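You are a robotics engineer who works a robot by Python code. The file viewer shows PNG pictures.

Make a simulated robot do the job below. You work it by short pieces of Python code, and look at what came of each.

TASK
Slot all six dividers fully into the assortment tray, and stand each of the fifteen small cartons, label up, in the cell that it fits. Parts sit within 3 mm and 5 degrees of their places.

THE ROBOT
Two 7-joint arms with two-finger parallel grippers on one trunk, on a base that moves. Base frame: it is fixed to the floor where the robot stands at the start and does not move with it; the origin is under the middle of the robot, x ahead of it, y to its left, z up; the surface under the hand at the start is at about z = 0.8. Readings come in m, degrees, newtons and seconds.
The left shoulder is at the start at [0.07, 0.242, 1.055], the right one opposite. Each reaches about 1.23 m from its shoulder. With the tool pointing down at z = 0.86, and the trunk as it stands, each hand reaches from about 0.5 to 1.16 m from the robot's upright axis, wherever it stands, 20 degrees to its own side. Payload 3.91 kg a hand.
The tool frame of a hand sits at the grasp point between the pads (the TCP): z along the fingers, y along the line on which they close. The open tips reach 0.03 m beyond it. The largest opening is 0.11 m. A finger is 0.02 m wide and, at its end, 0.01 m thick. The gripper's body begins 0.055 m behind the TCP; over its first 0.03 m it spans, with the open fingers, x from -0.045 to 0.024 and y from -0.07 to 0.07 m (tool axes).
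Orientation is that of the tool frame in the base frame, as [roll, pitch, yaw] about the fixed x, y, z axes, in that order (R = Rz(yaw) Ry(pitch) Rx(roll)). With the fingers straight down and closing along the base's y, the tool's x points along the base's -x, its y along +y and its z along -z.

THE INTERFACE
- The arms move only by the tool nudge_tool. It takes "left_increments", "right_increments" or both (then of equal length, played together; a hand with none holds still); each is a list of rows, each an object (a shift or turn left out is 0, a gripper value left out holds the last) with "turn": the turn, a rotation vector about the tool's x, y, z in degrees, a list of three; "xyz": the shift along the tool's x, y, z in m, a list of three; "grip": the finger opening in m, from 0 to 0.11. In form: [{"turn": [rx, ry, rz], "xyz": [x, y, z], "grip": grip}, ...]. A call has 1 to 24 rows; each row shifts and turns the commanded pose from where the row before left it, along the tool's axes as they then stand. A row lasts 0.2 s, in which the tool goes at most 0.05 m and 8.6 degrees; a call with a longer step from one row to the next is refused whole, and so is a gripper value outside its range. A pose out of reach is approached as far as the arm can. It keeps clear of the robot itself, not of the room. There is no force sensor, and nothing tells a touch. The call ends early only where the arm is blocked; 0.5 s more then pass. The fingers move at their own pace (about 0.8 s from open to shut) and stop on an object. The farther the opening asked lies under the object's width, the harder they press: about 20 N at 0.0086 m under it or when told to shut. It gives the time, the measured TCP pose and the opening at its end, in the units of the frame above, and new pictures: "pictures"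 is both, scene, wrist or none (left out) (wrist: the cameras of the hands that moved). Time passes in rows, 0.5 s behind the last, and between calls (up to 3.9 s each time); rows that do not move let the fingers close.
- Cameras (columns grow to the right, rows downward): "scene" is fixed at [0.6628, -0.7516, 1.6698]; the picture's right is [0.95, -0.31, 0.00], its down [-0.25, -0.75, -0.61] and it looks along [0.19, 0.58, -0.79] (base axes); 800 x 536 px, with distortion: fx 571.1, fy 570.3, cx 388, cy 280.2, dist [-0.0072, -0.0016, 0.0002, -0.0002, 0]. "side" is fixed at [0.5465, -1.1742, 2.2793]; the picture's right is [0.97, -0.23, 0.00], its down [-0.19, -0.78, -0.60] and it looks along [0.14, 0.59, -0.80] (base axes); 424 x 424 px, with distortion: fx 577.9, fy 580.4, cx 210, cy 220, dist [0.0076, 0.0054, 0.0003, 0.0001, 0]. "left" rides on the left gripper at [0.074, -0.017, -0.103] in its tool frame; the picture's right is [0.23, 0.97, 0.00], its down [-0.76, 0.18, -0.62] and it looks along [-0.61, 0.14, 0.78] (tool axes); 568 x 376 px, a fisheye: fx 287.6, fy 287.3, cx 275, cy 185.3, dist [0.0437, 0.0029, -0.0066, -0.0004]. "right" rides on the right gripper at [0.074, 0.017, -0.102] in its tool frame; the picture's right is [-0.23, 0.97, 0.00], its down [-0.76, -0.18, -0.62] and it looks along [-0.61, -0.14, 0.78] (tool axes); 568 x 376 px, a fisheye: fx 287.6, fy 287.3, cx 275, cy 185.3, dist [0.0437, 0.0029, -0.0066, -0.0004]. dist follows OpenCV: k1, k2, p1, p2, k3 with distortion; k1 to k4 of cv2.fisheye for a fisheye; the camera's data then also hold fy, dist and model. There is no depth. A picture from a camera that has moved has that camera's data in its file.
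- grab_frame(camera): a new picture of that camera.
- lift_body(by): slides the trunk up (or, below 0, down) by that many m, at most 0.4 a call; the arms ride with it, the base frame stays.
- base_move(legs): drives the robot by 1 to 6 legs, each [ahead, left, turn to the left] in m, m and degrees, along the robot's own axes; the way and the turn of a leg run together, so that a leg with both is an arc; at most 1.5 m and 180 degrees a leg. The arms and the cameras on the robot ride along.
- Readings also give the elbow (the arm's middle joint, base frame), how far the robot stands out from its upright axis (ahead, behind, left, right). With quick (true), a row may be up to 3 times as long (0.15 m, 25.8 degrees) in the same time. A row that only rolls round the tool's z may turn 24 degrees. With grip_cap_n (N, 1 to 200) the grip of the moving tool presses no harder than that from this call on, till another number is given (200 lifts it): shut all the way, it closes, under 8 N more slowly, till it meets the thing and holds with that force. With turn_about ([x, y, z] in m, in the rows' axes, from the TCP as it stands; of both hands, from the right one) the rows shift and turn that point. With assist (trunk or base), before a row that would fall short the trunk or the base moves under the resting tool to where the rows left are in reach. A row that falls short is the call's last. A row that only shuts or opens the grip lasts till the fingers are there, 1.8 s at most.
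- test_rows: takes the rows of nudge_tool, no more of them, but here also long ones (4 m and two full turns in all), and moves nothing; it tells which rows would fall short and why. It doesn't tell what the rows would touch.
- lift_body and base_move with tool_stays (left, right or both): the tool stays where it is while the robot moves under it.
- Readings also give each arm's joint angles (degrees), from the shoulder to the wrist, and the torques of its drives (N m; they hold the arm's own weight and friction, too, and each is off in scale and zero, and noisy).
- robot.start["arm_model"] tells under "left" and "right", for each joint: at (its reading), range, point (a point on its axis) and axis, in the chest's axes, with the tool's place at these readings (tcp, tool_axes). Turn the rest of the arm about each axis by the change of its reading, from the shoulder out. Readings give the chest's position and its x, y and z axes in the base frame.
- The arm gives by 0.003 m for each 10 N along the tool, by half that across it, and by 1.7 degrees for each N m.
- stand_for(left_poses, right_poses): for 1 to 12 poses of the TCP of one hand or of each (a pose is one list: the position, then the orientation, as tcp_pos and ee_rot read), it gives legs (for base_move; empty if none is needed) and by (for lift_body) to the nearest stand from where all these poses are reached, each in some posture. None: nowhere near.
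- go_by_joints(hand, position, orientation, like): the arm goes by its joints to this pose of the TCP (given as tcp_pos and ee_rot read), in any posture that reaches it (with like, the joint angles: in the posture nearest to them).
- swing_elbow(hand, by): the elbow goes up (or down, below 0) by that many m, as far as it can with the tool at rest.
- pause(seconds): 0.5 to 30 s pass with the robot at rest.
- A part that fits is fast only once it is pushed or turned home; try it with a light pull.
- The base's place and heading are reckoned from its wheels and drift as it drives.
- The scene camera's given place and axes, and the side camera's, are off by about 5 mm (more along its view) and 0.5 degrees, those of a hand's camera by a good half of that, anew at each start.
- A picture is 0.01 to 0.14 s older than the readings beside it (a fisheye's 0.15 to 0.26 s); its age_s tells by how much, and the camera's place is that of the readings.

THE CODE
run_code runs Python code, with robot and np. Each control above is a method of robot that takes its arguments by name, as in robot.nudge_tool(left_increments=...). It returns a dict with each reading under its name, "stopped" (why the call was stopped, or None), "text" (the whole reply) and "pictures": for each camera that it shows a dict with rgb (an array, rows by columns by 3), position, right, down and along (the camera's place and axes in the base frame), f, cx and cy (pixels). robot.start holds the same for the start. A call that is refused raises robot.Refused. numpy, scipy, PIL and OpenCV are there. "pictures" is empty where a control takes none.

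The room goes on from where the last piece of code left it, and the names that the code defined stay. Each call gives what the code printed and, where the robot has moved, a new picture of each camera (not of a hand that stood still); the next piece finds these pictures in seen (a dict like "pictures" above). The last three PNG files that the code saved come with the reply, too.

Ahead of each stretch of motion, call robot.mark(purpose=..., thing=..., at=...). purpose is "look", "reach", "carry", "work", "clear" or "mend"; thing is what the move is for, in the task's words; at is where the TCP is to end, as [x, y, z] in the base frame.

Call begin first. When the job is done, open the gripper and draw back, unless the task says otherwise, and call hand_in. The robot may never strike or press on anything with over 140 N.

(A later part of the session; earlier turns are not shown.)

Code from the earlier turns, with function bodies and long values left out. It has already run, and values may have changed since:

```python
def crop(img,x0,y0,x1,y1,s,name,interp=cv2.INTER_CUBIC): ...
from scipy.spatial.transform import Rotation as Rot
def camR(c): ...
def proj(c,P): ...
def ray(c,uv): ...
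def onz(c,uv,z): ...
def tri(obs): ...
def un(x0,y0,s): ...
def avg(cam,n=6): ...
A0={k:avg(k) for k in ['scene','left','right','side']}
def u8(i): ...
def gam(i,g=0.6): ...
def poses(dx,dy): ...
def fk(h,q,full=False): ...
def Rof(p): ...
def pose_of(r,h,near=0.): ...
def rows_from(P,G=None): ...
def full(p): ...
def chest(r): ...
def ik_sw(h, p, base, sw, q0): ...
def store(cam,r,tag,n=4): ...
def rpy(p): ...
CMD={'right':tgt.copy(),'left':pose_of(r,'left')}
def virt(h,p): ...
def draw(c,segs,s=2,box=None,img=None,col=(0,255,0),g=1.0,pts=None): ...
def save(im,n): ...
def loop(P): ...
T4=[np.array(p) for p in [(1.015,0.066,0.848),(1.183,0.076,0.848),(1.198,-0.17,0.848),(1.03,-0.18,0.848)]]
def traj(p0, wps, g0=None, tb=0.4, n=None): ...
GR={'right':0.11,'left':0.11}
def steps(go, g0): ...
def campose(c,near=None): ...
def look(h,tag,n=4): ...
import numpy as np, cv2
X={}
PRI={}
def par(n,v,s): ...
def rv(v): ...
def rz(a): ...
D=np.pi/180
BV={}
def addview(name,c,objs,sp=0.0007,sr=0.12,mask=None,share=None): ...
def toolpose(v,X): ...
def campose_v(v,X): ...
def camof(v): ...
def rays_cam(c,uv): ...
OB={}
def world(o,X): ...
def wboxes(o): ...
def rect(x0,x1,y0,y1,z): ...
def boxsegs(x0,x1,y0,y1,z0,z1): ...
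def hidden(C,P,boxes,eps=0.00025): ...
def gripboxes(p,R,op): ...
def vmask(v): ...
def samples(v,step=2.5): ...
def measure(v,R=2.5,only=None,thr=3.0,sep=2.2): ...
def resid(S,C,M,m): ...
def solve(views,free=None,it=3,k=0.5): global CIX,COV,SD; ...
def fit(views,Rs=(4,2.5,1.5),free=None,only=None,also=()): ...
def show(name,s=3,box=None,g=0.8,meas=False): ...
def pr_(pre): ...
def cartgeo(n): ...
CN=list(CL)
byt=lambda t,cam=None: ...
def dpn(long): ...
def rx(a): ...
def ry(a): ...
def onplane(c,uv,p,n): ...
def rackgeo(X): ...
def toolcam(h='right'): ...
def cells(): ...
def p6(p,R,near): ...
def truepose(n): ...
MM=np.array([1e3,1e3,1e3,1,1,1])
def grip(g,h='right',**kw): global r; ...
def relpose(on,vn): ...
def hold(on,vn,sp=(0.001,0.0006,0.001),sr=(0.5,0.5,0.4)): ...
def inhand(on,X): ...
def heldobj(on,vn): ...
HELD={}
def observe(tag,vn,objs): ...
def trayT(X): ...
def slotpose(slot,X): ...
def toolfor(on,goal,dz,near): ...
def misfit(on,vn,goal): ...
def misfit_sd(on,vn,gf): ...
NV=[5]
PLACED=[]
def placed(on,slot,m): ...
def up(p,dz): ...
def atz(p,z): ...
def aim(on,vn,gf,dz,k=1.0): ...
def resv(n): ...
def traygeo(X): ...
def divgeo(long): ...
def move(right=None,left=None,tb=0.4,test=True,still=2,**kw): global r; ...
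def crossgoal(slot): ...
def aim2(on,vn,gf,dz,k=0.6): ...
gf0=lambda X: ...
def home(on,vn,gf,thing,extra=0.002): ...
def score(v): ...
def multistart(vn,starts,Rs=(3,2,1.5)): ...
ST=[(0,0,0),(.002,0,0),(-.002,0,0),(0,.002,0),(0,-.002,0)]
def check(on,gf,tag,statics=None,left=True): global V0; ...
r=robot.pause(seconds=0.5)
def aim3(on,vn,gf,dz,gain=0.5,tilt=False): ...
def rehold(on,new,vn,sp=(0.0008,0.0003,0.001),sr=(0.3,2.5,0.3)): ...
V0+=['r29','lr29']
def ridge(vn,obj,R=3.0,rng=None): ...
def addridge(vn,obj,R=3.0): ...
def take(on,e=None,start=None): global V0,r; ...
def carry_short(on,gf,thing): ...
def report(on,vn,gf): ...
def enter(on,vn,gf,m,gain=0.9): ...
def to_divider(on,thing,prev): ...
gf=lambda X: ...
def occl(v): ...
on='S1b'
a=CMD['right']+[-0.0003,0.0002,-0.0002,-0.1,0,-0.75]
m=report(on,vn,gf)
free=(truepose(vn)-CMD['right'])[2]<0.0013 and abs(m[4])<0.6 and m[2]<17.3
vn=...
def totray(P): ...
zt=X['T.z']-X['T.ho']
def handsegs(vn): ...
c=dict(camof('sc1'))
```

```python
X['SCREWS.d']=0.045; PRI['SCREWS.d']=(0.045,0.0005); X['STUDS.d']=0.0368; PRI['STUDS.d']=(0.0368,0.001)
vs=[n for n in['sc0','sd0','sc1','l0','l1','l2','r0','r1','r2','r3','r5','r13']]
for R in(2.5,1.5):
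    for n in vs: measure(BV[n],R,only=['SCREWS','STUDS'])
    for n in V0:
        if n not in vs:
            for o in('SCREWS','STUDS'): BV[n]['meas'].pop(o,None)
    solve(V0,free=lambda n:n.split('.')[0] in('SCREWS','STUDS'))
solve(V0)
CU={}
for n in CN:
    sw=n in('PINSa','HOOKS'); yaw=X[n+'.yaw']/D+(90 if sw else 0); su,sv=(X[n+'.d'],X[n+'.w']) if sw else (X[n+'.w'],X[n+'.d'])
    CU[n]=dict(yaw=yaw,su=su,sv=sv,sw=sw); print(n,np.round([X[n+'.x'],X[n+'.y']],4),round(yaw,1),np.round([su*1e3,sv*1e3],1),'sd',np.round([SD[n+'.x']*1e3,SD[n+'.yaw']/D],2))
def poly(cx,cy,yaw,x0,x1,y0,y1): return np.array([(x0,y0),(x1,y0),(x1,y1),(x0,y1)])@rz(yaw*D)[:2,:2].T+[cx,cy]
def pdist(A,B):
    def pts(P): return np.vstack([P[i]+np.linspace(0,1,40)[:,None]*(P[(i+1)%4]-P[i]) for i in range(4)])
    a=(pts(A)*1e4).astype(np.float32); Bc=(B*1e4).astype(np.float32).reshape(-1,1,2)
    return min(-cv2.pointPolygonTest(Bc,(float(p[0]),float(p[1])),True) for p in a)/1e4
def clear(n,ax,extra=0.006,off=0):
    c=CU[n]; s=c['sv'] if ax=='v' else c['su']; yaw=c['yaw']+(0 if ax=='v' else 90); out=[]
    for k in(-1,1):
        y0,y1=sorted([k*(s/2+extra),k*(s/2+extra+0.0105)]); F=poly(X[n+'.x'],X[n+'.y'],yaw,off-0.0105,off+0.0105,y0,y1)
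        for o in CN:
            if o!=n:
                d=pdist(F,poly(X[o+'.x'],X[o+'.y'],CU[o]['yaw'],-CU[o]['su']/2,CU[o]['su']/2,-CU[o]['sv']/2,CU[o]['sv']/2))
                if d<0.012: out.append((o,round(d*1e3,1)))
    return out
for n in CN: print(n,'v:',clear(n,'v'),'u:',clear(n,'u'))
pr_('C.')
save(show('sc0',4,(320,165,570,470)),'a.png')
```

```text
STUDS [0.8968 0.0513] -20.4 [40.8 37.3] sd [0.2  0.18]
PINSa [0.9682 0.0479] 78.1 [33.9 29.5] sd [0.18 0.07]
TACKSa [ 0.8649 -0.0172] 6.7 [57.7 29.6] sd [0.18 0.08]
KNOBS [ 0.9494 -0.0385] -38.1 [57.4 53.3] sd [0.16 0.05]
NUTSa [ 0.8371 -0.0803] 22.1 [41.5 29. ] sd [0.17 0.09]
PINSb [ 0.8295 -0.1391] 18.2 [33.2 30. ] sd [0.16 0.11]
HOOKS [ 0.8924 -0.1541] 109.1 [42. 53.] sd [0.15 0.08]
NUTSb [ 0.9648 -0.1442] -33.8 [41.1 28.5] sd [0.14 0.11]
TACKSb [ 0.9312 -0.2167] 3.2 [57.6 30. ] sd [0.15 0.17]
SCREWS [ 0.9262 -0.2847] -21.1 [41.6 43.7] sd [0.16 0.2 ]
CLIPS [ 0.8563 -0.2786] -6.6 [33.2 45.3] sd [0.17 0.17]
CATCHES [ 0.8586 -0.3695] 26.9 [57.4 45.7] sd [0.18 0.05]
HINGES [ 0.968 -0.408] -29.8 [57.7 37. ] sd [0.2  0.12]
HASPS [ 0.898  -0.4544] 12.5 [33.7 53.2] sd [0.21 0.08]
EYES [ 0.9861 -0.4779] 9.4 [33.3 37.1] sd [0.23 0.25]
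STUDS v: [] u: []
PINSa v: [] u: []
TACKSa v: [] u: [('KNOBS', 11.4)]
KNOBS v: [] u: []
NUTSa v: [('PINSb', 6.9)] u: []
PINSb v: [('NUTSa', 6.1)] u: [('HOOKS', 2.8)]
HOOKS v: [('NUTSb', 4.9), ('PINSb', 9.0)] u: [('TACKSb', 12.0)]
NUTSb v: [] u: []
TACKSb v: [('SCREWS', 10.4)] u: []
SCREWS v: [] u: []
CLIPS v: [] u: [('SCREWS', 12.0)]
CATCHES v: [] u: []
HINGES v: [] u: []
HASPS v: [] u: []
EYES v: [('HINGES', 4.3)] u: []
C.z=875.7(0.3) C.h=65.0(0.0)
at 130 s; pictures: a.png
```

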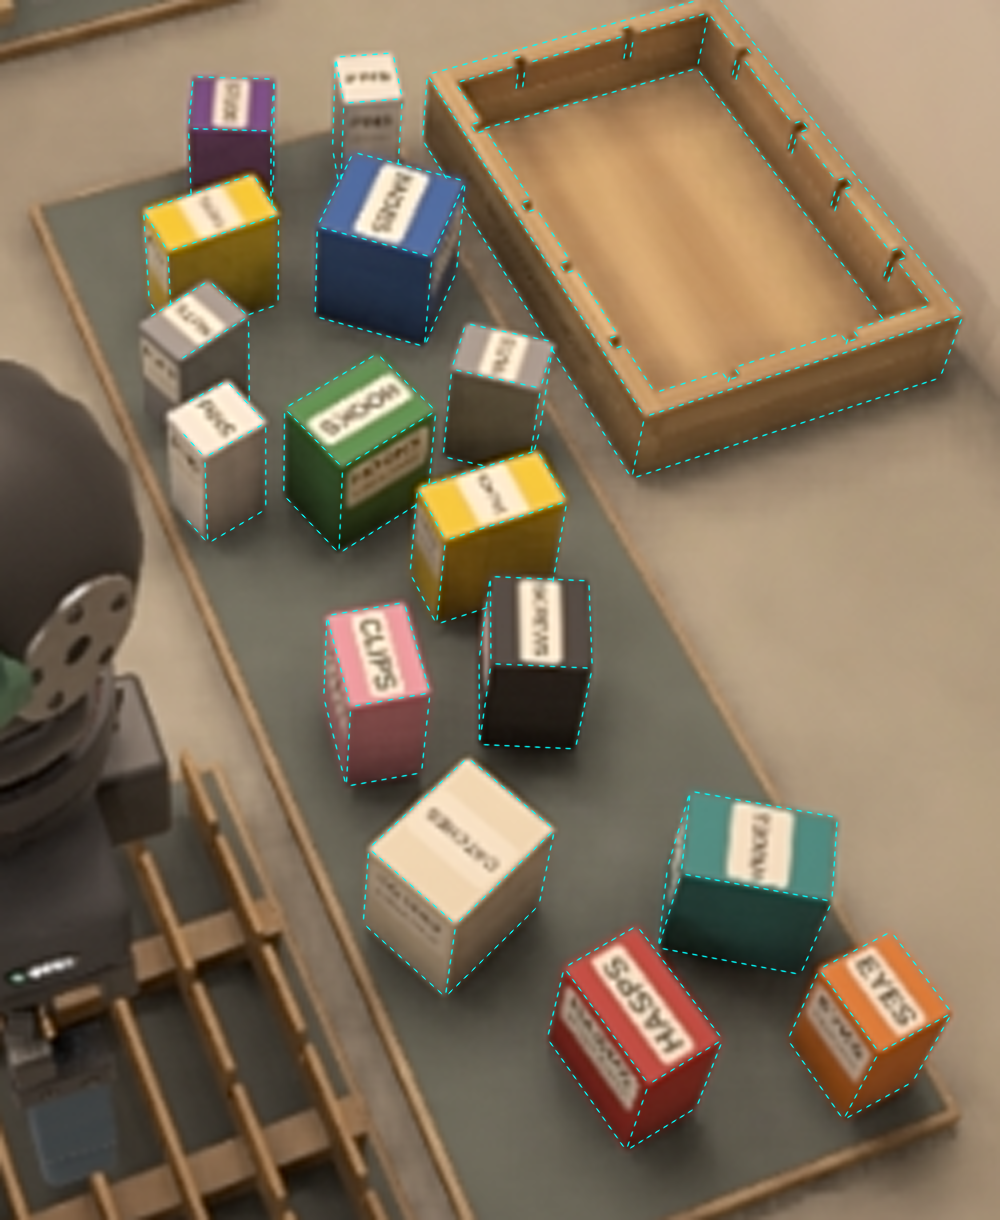

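```python
MAT=list(CN); INTRAY=[]
def cellc(i,j,X):
    U=[-X['T.a']-0.0015,X['T.u1']-X['L2p.1'],X['T.u2']-X['L1p.1'],X['T.a']+0.0015]
    V=[-X['T.b']-0.0015]+[X['T.v%d'%k]+X[s+'p.1'] for k,s in zip((1,2,3,4),('S4','S3','S2','S1'))]+[X['T.b']+0.0015]
    return (U[i]+U[i+1])/2,(V[j]+V[j+1])/2
def boxpts(lo,hi,n=5):
    g=[np.linspace(a,b,n) for a,b in zip(lo,hi)]; P=np.array(np.meshgrid(*g)).reshape(3,-1).T
    return P[((P==lo)|(P==hi)).any(1)]
def bdist(P,b):
    p,R,lo,hi=b; q=(P-p)@R; d=np.maximum(np.maximum(lo-q,q-hi),0); return np.linalg.norm(d,axis=1).min()
def pathclear(wps,held=None,skip=(),tb=0.4,tray=True):
    P,G=traj(CMD['right'],wps,GR['right'],tb); out={}
    obs={n:wboxes(OB[n])[0] for n in MAT+INTRAY if n not in skip}
    tp,tR=trayT(X)
    if tray: obs['tray']=(tp,tR,np.array([-0.0855,-0.1235,-0.05]),np.array([0.0855,0.1235,0]))
    obs['wall']=(tp,tR,np.array([0.105,-1,-0.1]),np.array([0.3,1,1]))
    for k in range(len(P)-1):
        for s in(0,0.33,0.66) if k<len(P)-2 else (0,0.5,1):
            p=P[k]+(P[k+1]-P[k])*s; g=G[k]+(G[k+1]-G[k])*s; R=Rof(p)
            Q=[boxpts(np.array([-.01,y0,-.05]),np.array([.01,y0+.01,.03]),4) for y0 in(g/2,-g/2-.01)]+[boxpts(np.array([-.047,-.065,-.2]),np.array([.047,.065,-.055]),3)]
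            if held:
                t,Rh=inhand(held,X); lo,hi=OB[held]['geo'](X)[1][0]; Q.append(boxpts(np.array(lo),np.array(hi),6)@Rh.T+t)
            Q=np.vstack(Q)@R.T+p[:3]
            for n,b in obs.items(): out[n]=min(out.get(n,9),bdist(Q,b))
    return {n:round(d*1e3,1) for n,d in sorted(out.items(),key=lambda t:t[1]) if d<0.016}
JOB={}
def plan_job(n,cell,m=0,flip=0,off=0.0,depth=0.019):
    c=CU[n]; yu=c['yaw']+180*flip; w=c['sv'] if m==0 else c['su']
    p=np.array([X[n+'.x'],X[n+'.y'],X['C.z']-depth+0.03])+rz(yu*D)@[off,0,0]
    dy=X[n+'.yaw']-yu*D
    def gf(X):
        tp,tR=trayT(X); u,v=cellc(*cell,X); return tp+tR@[u,v,X['C.h']-X['T.hf']],tR@rz(dy)
    JOB[n]=dict(cell=cell,pick=full([*p,yu+90*m]),w=w,gf=gf,psi=3.5+90*m,depth=depth,name='%s carton'%n.rstrip('ab')); return JOB[n]
def reach_wps(n,z0):
    J=JOB[n]; p=CMD['right'].copy(); g=J['pick']; op=J['w']+0.014; zt=0.925
    d=g[:2]-p[:2]; d/=np.linalg.norm(d); a=atz(p,zt+0.004); a[:2]+=d*0.012; a[4:]=0; b=atz(g,zt+0.004); b[:2]-=d*0.015
    return [dict(p=atz(p,z0),v=0.13),dict(p=a,v=0.15),dict(p=b,g=op),dict(p=atz(g,0.912),v=0.12),dict(p=g,v=0.08)]
J=plan_job('NUTSb',(2,0),off=-0.009)
robot.mark(purpose='clear',thing='fourth short divider',at=[1.097,0.028,0.92]); grip(0.018)
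wp=reach_wps('NUTSb',0.905); print(pathclear(wp,tray=False))
PARK=[0.91,0.30,1.11,-66,0,-32]
print(robot.test_rows(left_increments=rows_from([CMD['left'],full(PARK)]))['text'])
save(draw(virt('left',full(PARK)),loop(T4),1.5),'a.png')
```

```text
grip 0.018 -> 0.0185 None
{'NUTSb': np.float64(4.0), 'HOOKS': np.float64(8.7)}
left hand would fall short: row 1 (row 1: joint 7 at its end (1 is at the shoulder); short by 0.038 m and 3.0 degrees; another posture of the arm reaches the last pose; with assist the robot looks for a place from which the rows are in reach)
at 130 s; pictures: scene, right, side, a.png
```

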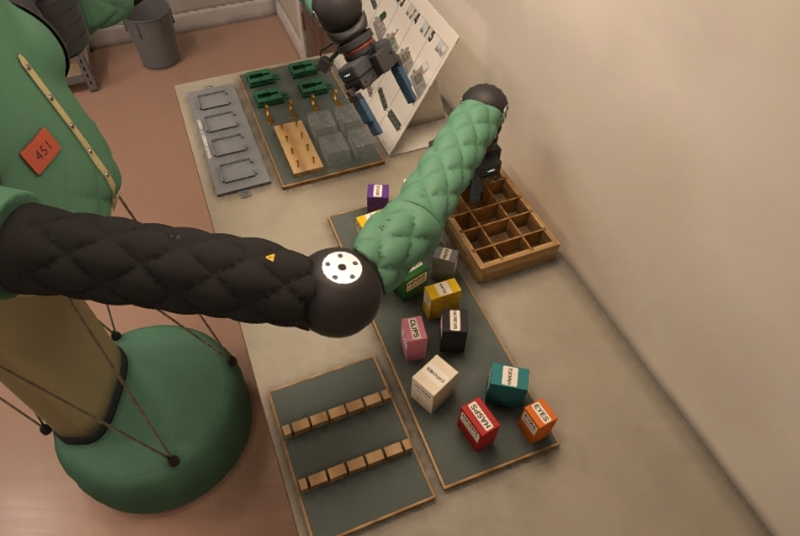

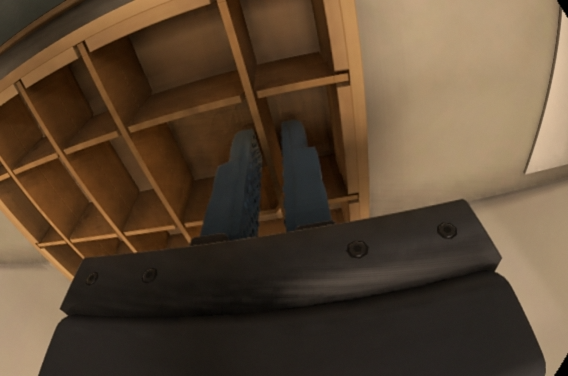

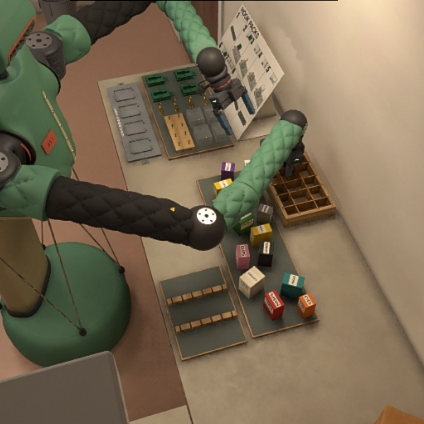

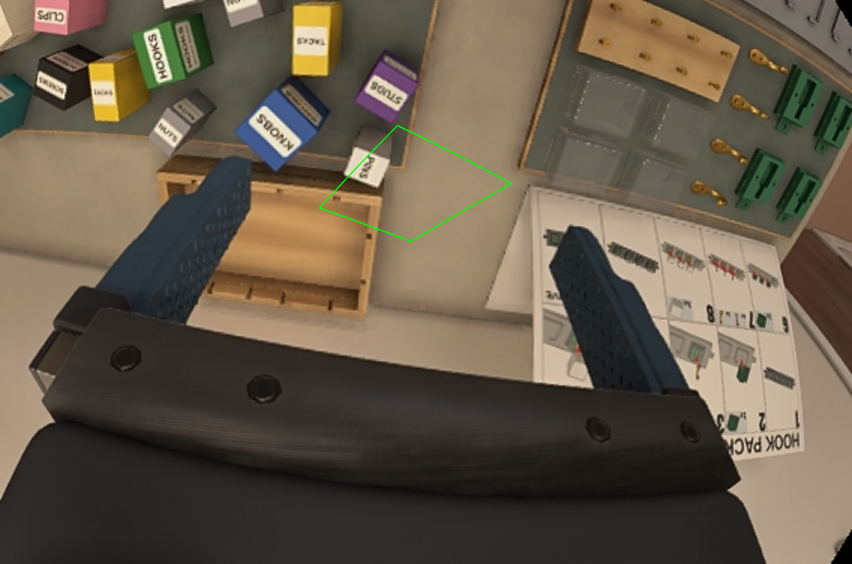

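```python
def reach_wps(n,z0):
    J=JOB[n]; p=CMD['right'].copy(); g=J['pick']; op=J['w']+0.014; zt=0.934
    d=g[:2]-p[:2]; d/=np.linalg.norm(d); a=atz(p,max(zt,z0+0.008)); a[:2]+=d*0.012; a[4:]=0; b=atz(g,zt); b[:2]-=d*0.016
    return [dict(p=atz(p,z0),v=0.13),dict(p=a,v=0.15),dict(p=b,g=op),dict(p=atz(g,0.921),v=0.12),dict(p=g,v=0.09)]
def local(vn,names=()):
    return lambda n:n.split('.')[0] in (vn,)+tuple(names)
def grasp(n,squeeze=0.005):
    global r
    J=JOB[n]; g=J['w']-squeeze
    r=robot.nudge_tool(right_increments=[{'grip':g},{'xyz':[0,0,0]}]); GR['right']=g
    print(n,'width',round(J['w'],4),'opening',r['right_opening'],r['stopped'])
    NV[0]+=1; vn='r%d'%NV[0]; c=look('right','grip'+n,3); MAT.remove(n)
    v=addview(vn,c,MAT+['tray']+PLACED+INTRAY,sp=0.001,sr=0.15)
    OB[n+'_o']=dict(OB[n],nofit=True); v['objs'].append(n+'_o')
    try: multistart(vn,[(0,0,0)],Rs=(4,2.5,1.5))
    except Exception as ex: print('no statics',ex)
    hold(n,vn,sp=(0.0012,0.0004,0.0008),sr=(0.4,1.0,0.5))
    t,R=HELD[n]; t=t.copy(); t[1]=0; e=Rot.from_matrix(R).as_euler('xyz',degrees=True); e[0]=180; e[2]=np.round(e[2]/90)*90; HELD[n]=(t,Rot.from_euler('xyz',e,degrees=True).as_matrix())
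    v['objs'][-1]=heldobj(n,vn)
    print(fit([vn],(4,2.5,1.5),free=local(vn,['H'+n])),resv(vn)); pr_('H'+n); J['views']=[vn]
    print('true-cmd',np.round((truepose(vn)-CMD['right'])*MM,2))
    return vn
PARK=[0.90,0.27,1.12,-48,0,-32]
wp=reach_wps('NUTSb',0.905); print(pathclear(wp,tray=False))
robot.mark(purpose='reach',thing=J['name'],at=[float(v) for v in J['pick'][:3]])
move(right=wp,left=[dict(p=PARK)],still=0)
vn=grasp('NUTSb')
save(show(vn,2.5,(0,0,568,260)),'a.png')
```

```text
{'NUTSb': np.float64(6.5), 'HOOKS': np.float64(8.7)}
right 13 rows; cmd [  0.9574  -0.1392   0.8867 -33.8168   0.       0.    ] err [-1.7 -0.6  0.5 -0.2  0.  -0.1] open 0.043 q [78.7, 31.6, -85.3, 99.3, 79.8, -90.1, 83.6] tq [49.0, 0.59, 20.68, 1.46]
left 13 rows; cmd [  0.9    0.27   1.12 -48.     0.   -32.  ] err [-1.4  1.8  0.7 -0.2 -0.1 -0.1] open 0.1101 q [91.0, 79.6, -75.9, 135.6, -93.7, 71.5, -152.5] tq [22.08, -0.87, 12.65, -3.94]
NUTSb width 0.0285 opening 0.0296 None
gripNUTSb cam-implied minus cmd [-1.9  -0.81  1.15 -0.15 -0.27  0.07] reading minus cmd [-1.6 -1.   0.4 -0.1 -0.3  0. ]
in hand [-9.6366  0.9674 12.2402] [-179.8287   -0.0653  179.9294]
(1436, 0.389) {'KNOBS': (127, 0.43), 'PINSb': (67, 0.36), 'HOOKS': (236, 0.81), 'TACKSb': (66, 0.2), 'SCREWS': (28, 0.8), 'CLIPS': (123, 0.45), 'CATCHES': (105, 0.33), 'HASPS': (28, 0.2), 'tray': (246, 0.34), 'L1p': (29, 0.23), 'L2p': (146, 0.2), 'S2p': (94, 0.74), 'S1p': (56, 0.26), 'NUTSb@r50': (63, 0.18)}
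HNUTSb.0=0.6(0.2) HNUTSb.3=0.11d HNUTSb.1=-0.3(0.1) HNUTSb.4=-0.39d HNUTSb.2=-1.6(0.3) HNUTSb.5=0.18d
true-cmd [-1.06 -0.4   1.23 -0.07 -0.17 -0.07]
at 135 s; pictures: scene, right, left, side, a.png
```

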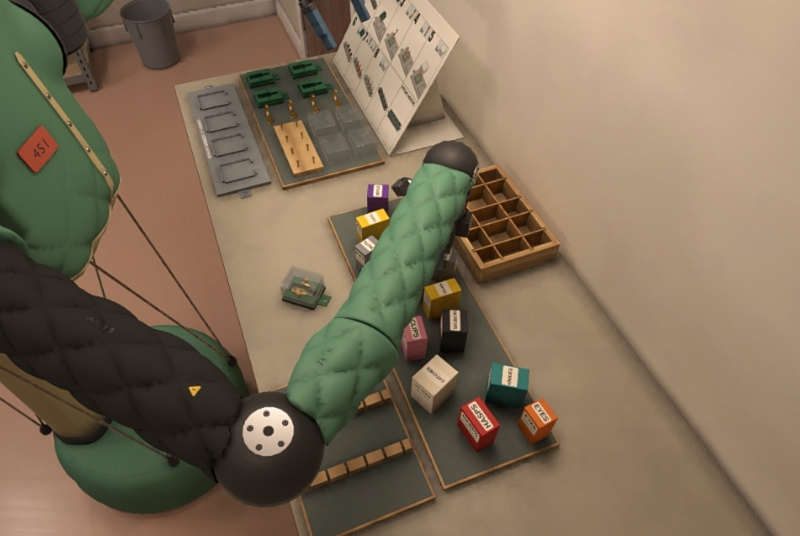

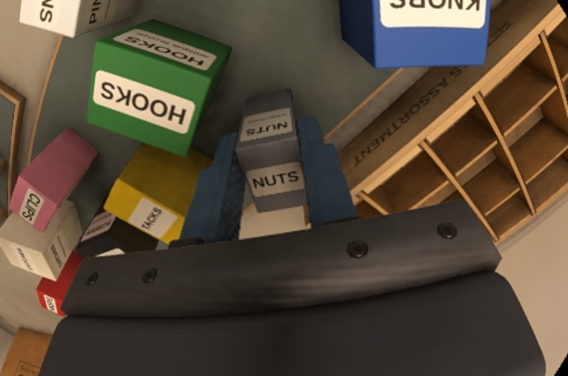

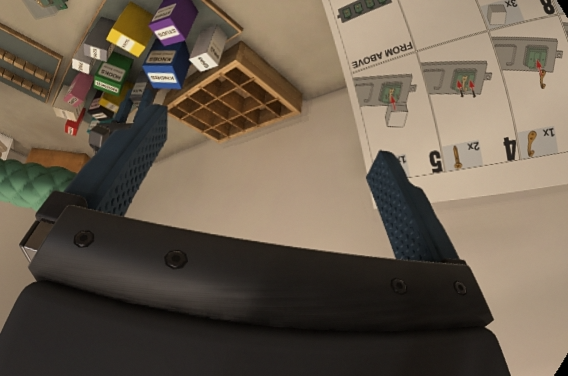

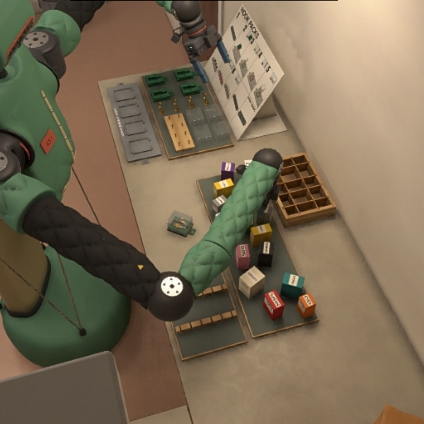

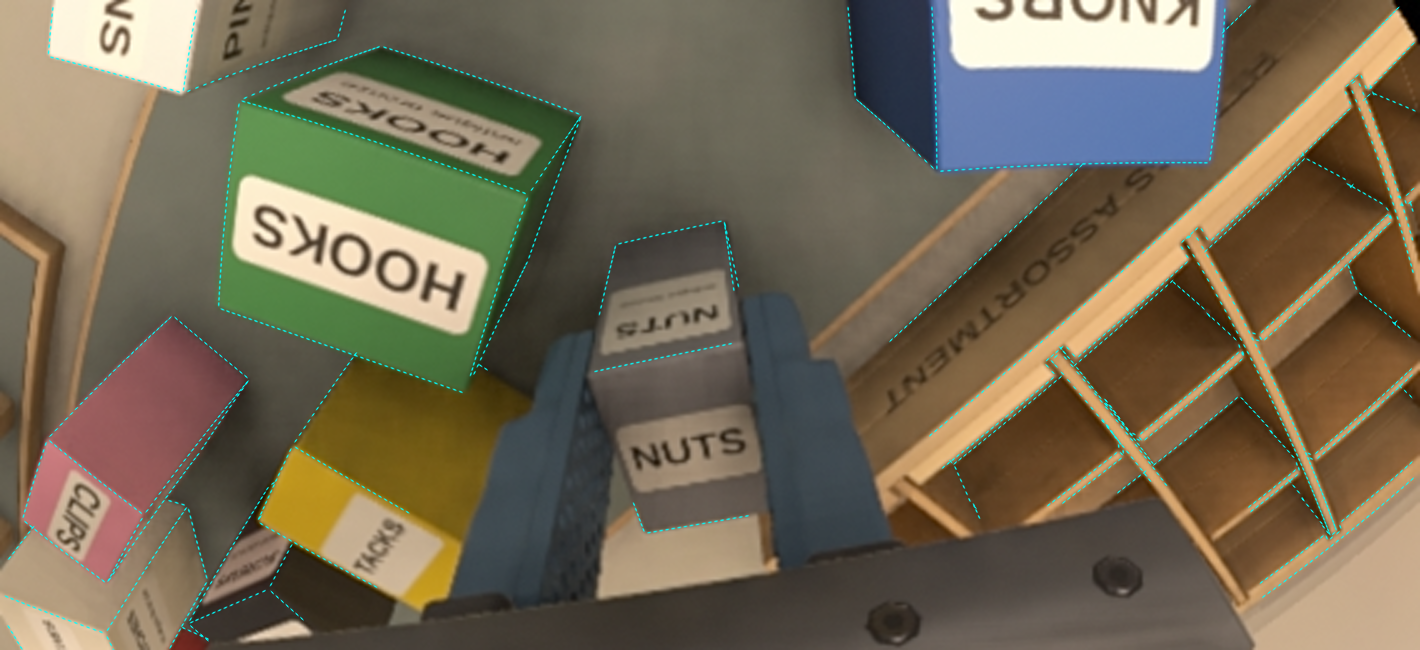

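```python
SU=[0.0335,0.0576,0.0416]; SV=[0.0297,0.0453,0.0373,0.0534,0.0297]
CELL=dict(NUTSb=(2,0),STUDS=(2,2),NUTSa=(2,4),TACKSb=(1,0),HINGES=(1,2),TACKSa=(1,4),PINSb=(0,0),EYES=(0,2),PINSa=(0,4),CATCHES=(1,1),KNOBS=(1,3),SCREWS=(2,1),HOOKS=(2,3),CLIPS=(0,1),HASPS=(0,3))
for n,(i,j) in CELL.items():
    a,b=(SV[j],SU[i]) if CU[n]['sw'] else (SU[i],SV[j]); par(n+'.w',a,0.0001); par(n+'.d',b,0.0001); CU[n]['su']=SU[i]; CU[n]['sv']=SV[j]
VM=['sc0','sd0','sc1','l0','l1','l2','r0','r1','r2','r3','r4','r5','r6','r11','r13','r15','r18','r24','lr5',vn]
def matfree(n):
    a,b=n.split('.') if '.' in n else (n,'')
    return a in VM or (a in CN and b in('x','y','yaw')) or (a[1:] in CN and a[0]=='H')
def refine_mat(new):
    for _ in range(2):
        for n in new: measure(BV[n],1.5)
        o=solve(VM,free=matfree,it=2)
    for n in CN: CU[n]['yaw']=X[n+'.yaw']/D+(90 if CU[n]['sw'] else 0)
    return o
print(refine_mat(VM),resv(vn)); pr_('HNUTSb'); print(inhand('NUTSb',X)[0])
def carry_wps(n,dz):
    J=JOB[n]; p=CMD['right'].copy(); tg=toolfor(n,J['gf'](X),dz,J['psi']); g=tg-np.array([0.0002,0.0005,0,0,0,0])
    zc=p[2]+0.065+0.02; d=g[:2]-p[:2]; d/=np.linalg.norm(d)
    a=atz(p,zc); a[:2]+=d*0.012; b=atz(g,zc); b[:2]-=d*0.016
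    return [dict(p=atz(p,zc-0.012),v=0.15),dict(p=a,v=0.12),dict(p=b,v=0.2),dict(p=atz(g,zc-0.013),v=0.1),dict(p=g,v=0.08)],tg
def tcheck(n,tag,gf=None):
    NV[0]+=1; vn='r%d'%NV[0]; c=look('right',tag,3); v=addview(vn,c,['tray']+PLACED+INTRAY+[m+'_o' for m in MAT],sp=0.001,sr=0.15)
    for m in MAT: OB[m+'_o']=dict(OB[m],nofit=True)
    if n:
        h=heldobj(n,vn); OB[h]['nofit']=True; v['objs'].append(h)
    ms=multistart(vn,ST); print('starts',[m[0] for m in ms])
    if n: OB[h]['nofit']=False
    prev=[x for x in TV[-6:]]+(JOB[n]['views'] if n else [])
    fr=local(vn,INTRAY+(['H'+n] if n else []))
    print(vn,fit([vn],(2.5,1.5,1.5),free=fr,also=[x for x in dict.fromkeys(prev)]),resv(vn)); TV.append(vn)
    print('true-cmd',np.round((truepose(vn)-CMD['right'])*MM,2))
    if n:
        m,s=misfit_sd(n,vn,JOB[n]['gf']); JOB[n]['views'].append(vn); R=JOB[n]['gf'](X)[1]; Rt=trayT(X)[1]
        b=Rt.T@R@np.array([m[0]-65*m[4]*D,m[1]+65*m[3]*D,0]); print('misfit',np.round(m,2),'sd',np.round(s,2),'bottom u,v',np.round(b[:2],2)); pr_('H'+n); return vn,m,b
    return vn
TV=[]
n='NUTSb'; wp,tg=carry_wps(n,0.045); print(tg,pathclear(wp,held=n))
```

```text
(24201, 0.203) {'KNOBS': (128, 0.44), 'PINSb': (67, 0.54), 'HOOKS': (233, 0.34), 'TACKSb': (68, 0.27), 'SCREWS': (26, 0.36), 'CLIPS': (125, 0.36), 'CATCHES': (102, 0.46), 'HASPS': (27, 0.23), 'tray': (246, 0.41), 'L1p': (30, 0.26), 'L2p': (146, 0.2), 'S2p': (94, 0.63), 'S1p': (56, 0.23), 'NUTSb@r50': (64, 0.15)}
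HNUTSb.0=-0.2(0.2) HNUTSb.3=0.01d HNUTSb.1=-0.0(0.1) HNUTSb.4=-0.20d HNUTSb.2=-0.5(0.3) HNUTSb.5=0.17d
[-0.0098 -0.      0.0117]
[ 1.1498 -0.1425  0.9299  3.6959  0.0051  0.1301] {'tray': np.float64(5.1), 'wall': np.float64(15.6)}
at 135 s; pictures: none, as the robot has not moved
```

```python
def carry(n,dz=0.045):
    J=JOB[n]; wp,tg=carry_wps(n,dz); cl=pathclear(wp,held=n); print('clearances',{k:float(v) for k,v in cl.items()})
    if min([v for k,v in cl.items() if k!='tray']+[9])<4: raise RuntimeError('path too close')
    robot.mark(purpose='carry',thing=J['name'],at=[float(tg[0]),float(tg[1]),float(tg[2]-dz)])
    move(right=wp,still=3)
    for m in MAT: OB[m+'_o']=dict(OB[m],nofit=True)
    return tcheck(n,n+'hover')
vn,m,b=carry(n)
save(show(vn,2.5,(0,0,568,260)),'a.png')
```

```text
clearances {'tray': 5.1, 'wall': 15.6}
right 13 rows; cmd [ 1.1496 -0.143   0.9299  3.6959  0.0051  0.1301] err [-1.   0.2  0.1 -0.2 -0.1  0.1] open 0.0296 q [84.0, 15.4, -84.7, 65.3, 82.8, -90.7, 28.4] tq [58.43, -1.26, 18.36, 0.24]
NUTSbhover cam-implied minus cmd [-2.42 -0.99  0.47 -0.1  -0.21  0.17] reading minus cmd [-1.   0.2  0.1 -0.2 -0.1  0.1]
starts [2217, 2217, 1631, 1610, 1518]
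r51 (2621, 0.283) {'tray': (419, 0.25), 'L1p': (271, 0.14), 'S4p': (44, 0.27), 'S3p': (149, 0.2), 'S2p': (110, 0.71), 'S1p': (128, 0.14), 'NUTSb@r51': (66, 0.13)}
true-cmd [-1.8   0.56  0.31 -0.07 -0.16 -0.01]
misfit [-2.01  0.17 45.35 -0.17  0.   -0.1 ] sd [0.18 0.14 0.23 0.24 0.12 0.29] bottom u,v [-2.01 -0.02]
HNUTSb.0=-0.2(0.1) HNUTSb.3=0.01d HNUTSb.1=0.0(0.1) HNUTSb.4=-0.18d HNUTSb.2=-0.6(0.2) HNUTSb.5=0.20d
at 138 s; pictures: scene, right, side, a.png
```

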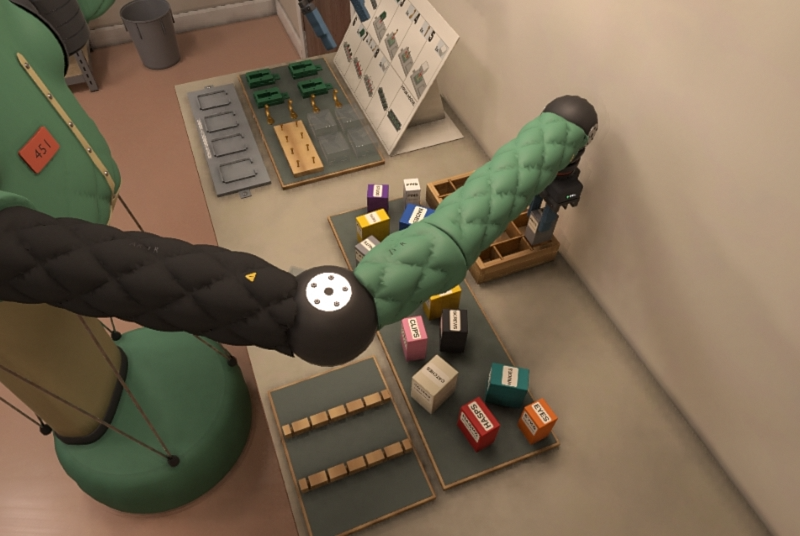

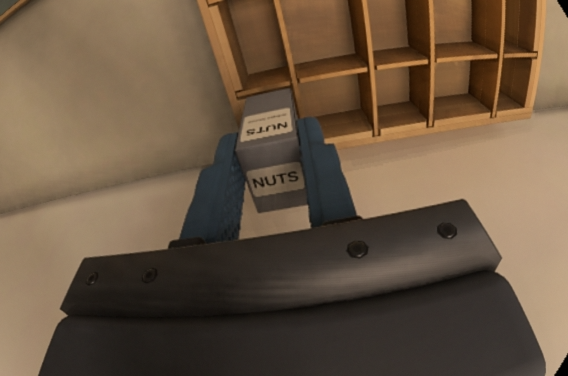

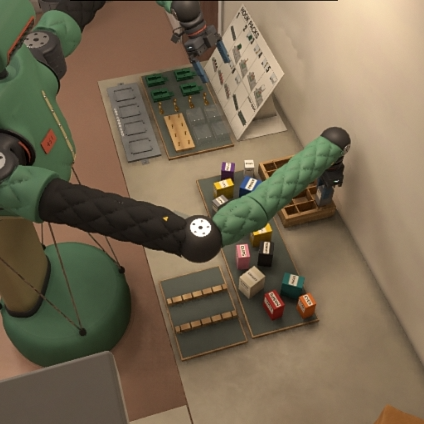

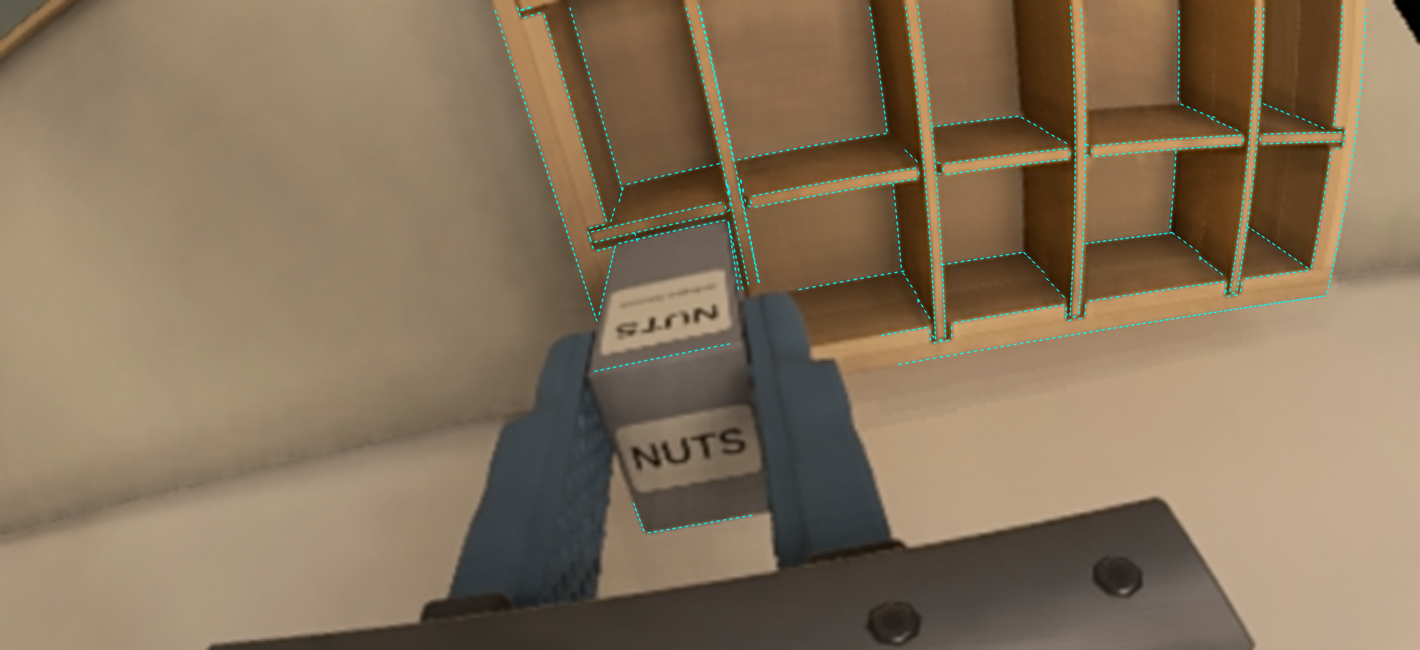

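```python
def corrected(n,m,b,gain=0.9):
    a=CMD['right'].copy(); a[:3]-=gain*(trayT(X)[1]@(b*1e-3)); a[3]-=0.8*m[5] if abs(m[5])>0.3 else 0
    return a
a=corrected(n,m,b)
move(right=[dict(p=up(a,-0.001),t=0.2),dict(p=up(a,0.036-m[2]*1e-3),v=0.025)],tb=0.2,still=2)
vn,m,b=tcheck(n,n+'in')
for k in('r50','r51',vn): measure(BV[k],2,only=PLACED)
print(solve(['r50','r51',vn,'r42','r43','r46','r47','r48'],free=lambda k:k.split('.')[0] in ['r50','r51',vn,'r42','r43','r46','r47','r48']+PLACED))
for k in PLACED: pr_(k)
save(show(vn,2.5,(0,0,568,260)),'a.png')
```

```text
right 4 rows; cmd [ 1.1514 -0.1429  0.9206  3.6959  0.0051  0.1301] err [-0.4  0.   1.1 -0.2 -0.1  0.1] open 0.0296 q [83.4, 15.0, -84.7, 64.6, 82.4, -90.2, 28.1] tq [58.77, -1.9, 18.29, 0.39]
NUTSbin cam-implied minus cmd [-1.31  0.44  0.69 -0.09 -0.18  0.11] reading minus cmd [-0.4  0.   1.1 -0.2 -0.1  0.1]
starts [2340, 2339, 2337, 2057, 1371]
r52 (3798, 0.262) {'tray': (433, 0.28), 'L1p': (267, 0.14), 'S4p': (30, 0.32), 'S3p': (151, 0.16), 'S2p': (116, 0.71), 'S1p': (134, 0.14), 'NUTSb@r52': (46, 0.17)}
true-cmd [-1.4   0.62 -0.09 -0.07 -0.11  0.  ]
misfit [ 0.18  0.22 35.62  0.01 -0.   -0.07] sd [0.16 0.13 0.21 0.22 0.11 0.28] bottom u,v [0.19 0.23]
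HNUTSb.0=-0.2(0.1) HNUTSb.3=-0.12d HNUTSb.1=0.0(0.1) HNUTSb.4=-0.20d HNUTSb.2=-0.6(0.2) HNUTSb.5=0.17d
(11670, 0.154)
L1p.0=-0.0(0.1) L1p.1=0.4(0.0) L1p.2=-0.6(0.1) L1p.3=-0.22d L1p.4=0.04d L1p.5=-0.07d
L2p.0=-0.1(0.1) L2p.1=0.2(0.0) L2p.2=-0.3(0.1) L2p.3=-0.13d L2p.4=-0.11d L2p.5=0.12d
S4p.0=0.5(0.2) S4p.1=-0.1(0.1) S4p.2=-0.2(0.1) S4p.3=-0.14d S4p.4=-0.15d S4p.5=-0.04d
S3p.0=0.2(0.1) S3p.1=-0.1(0.0) S3p.2=-0.2(0.1) S3p.3=-0.03d S3p.4=-0.17d S3p.5=0.12d
S2p.0=-0.0(0.2) S2p.1=0.2(0.0) S2p.2=-0.2(0.1) S2p.3=-0.11d S2p.4=-0.03d S2p.5=0.03d
S1p.0=0.5(0.2) S1p.1=0.3(0.3) S1p.2=0.1(0.4) S1p.3=0.20d S1p.4=0.04d S1p.5=-0.07d
at 140 s; pictures: scene, right, side, a.png
```

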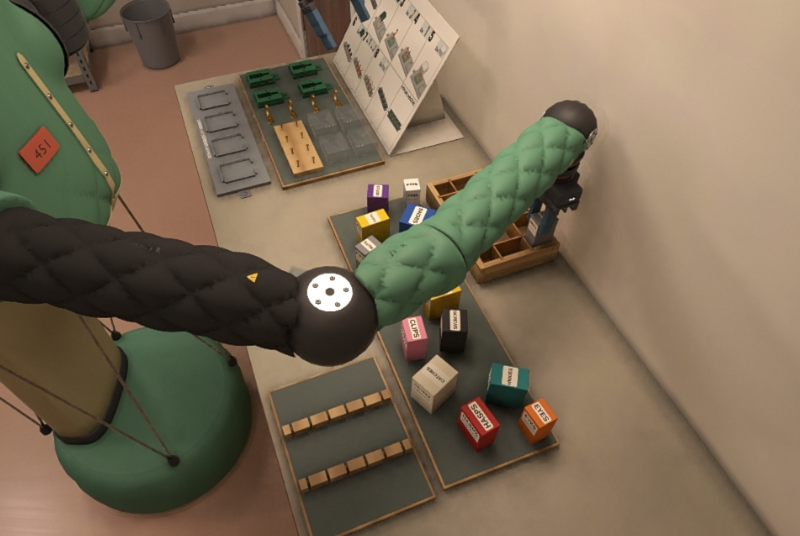

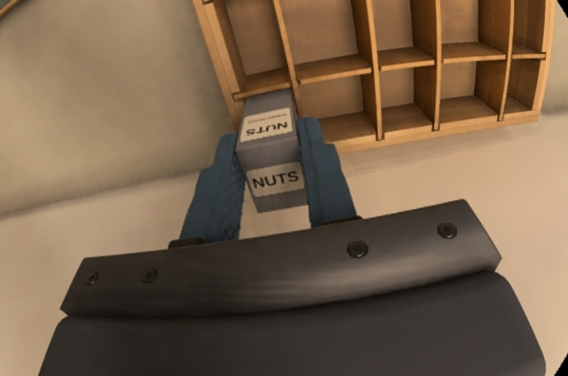

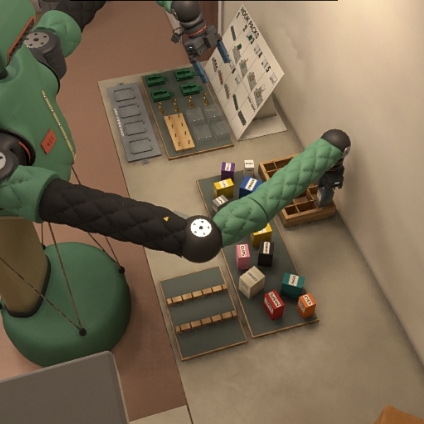

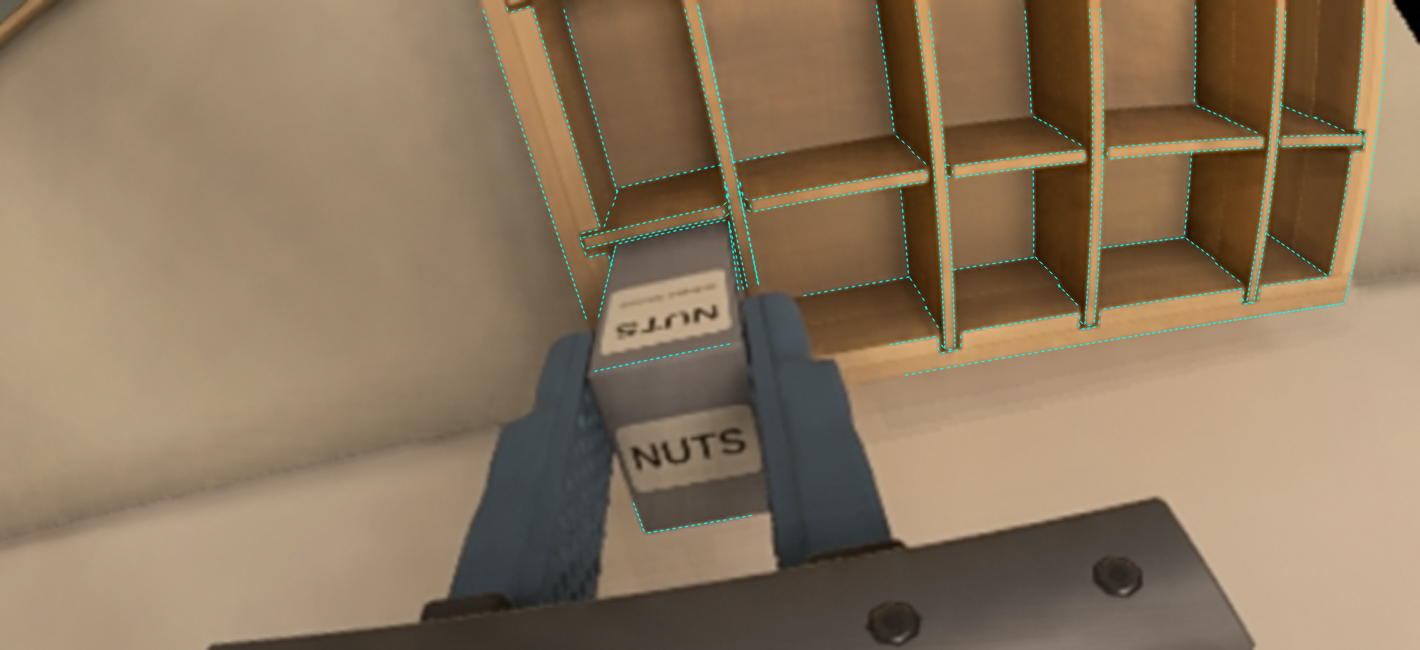

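```python
def release(n,extra=0.011):
    global r
    J=JOB[n]; g=J['w']+extra; p=CMD['right']
    robot.mark(purpose='clear',thing=J['name'],at=[float(p[0]),float(p[1]),0.925])
    r=robot.nudge_tool(right_increments=[{'grip':g},{'xyz':[0,0,0]}]); GR['right']=g
    k=n+'p'; pn=[par(k+'.0',0,.001),par(k+'.1',0,.001),par(k+'.2',0,.002),par(k+'.3',0,0.7*D),par(k+'.4',0,0.7*D),par(k+'.5',0,1.5*D)]
    p0,R_=J['gf'](X)
    def pose(X): d=[X[q] for q in pn]; return p0+R_@d[:3],R_@rv(d[3:])
    OB[k]=dict(pn=pn,pose=pose,geo=OB[n]['geo']); INTRAY.append(k)
    vn=tcheck(None,n+'released'); pr_(k); return vn
def setdown(n,m,b,dz=-0.0005,first=True):
    a=corrected(n,m,b); wp=[]
    if first:
        if np.abs(b).max()>0.5: wp=[dict(p=up(a,-0.001),t=0.2)]
        wp+=[dict(p=up(a,0.037-m[2]*1e-3),v=0.035)]
    move(right=wp+[dict(p=up(a,dz+0.004-m[2]*1e-3),v=0.07),dict(p=up(a,dz-m[2]*1e-3),v=0.03)],tb=0.2,still=1)
    return tcheck(n,n+'down')
vn,m,b=setdown(n,m,b,first=False)
if abs(m[2])<1.5 and np.abs(m[3:5]).max()<1.5: vn=release(n)
save(show(vn,2.5,(0,0,568,260)),'a.png')
```

```text
right 4 rows; cmd [ 1.1513 -0.1431  0.8844  3.6959  0.0051  0.1301] err [-0.3  1.9  1.8 -0.2 -0.1  0.1] open 0.0296 q [82.0, 14.8, -86.1, 63.9, 81.9, -87.9, 27.8] tq [57.68, -1.59, 17.26, 1.15]
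NUTSbdown cam-implied minus cmd [-1.87  1.15  1.63 -0.17 -0.14 -0.  ] reading minus cmd [-0.3  1.9  1.8 -0.2 -0.1  0.1]
starts [2564, 2564, 2475, 1297, 1160]
r53 (5070, 0.179) {'tray': (383, 0.28), 'L1p': (287, 0.14), 'S4p': (37, 0.09), 'S3p': (182, 0.1), 'S2p': (172, 0.12), 'S1p': (158, 0.2), 'NUTSb@r53': (41, 0.14)}
true-cmd [-0.72  1.2   1.48 -0.07 -0.14 -0.04]
misfit [ 0.71  0.54  1.08 -0.01 -0.04  0.02] sd [0.13 0.11 0.18 0.22 0.1  0.27] bottom u,v [0.76 0.52]
HNUTSb.0=-0.2(0.1) HNUTSb.3=-0.12d HNUTSb.1=-0.0(0.1) HNUTSb.4=-0.20d HNUTSb.2=-0.6(0.2) HNUTSb.5=0.08d
NUTSbreleased cam-implied minus cmd [-1.65  0.12  0.41  0.32 -0.17  0.1 ] reading minus cmd [-0.5  0.8  0.6  0.3 -0.2  0.1]
starts [2565, 2560, 2559, 1503, 1470]
r54 (4956, 0.163) {'tray': (374, 0.32), 'L1p': (288, 0.15), 'S4p': (62, 0.16), 'S3p': (184, 0.14), 'S2p': (176, 0.11), 'S1p': (158, 0.21), 'NUTSbp': (82, 0.29)}
true-cmd [-0.44  1.01  0.13  0.4  -0.18 -0.04]
NUTSbp.0=2.1(0.2) NUTSbp.1=-0.4(0.1) NUTSbp.2=-1.3(0.3) NUTSbp.3=-0.44d NUTSbp.4=-1.35d NUTSbp.5=0.39d
at 142 s; pictures: scene, right, side, a.png
```

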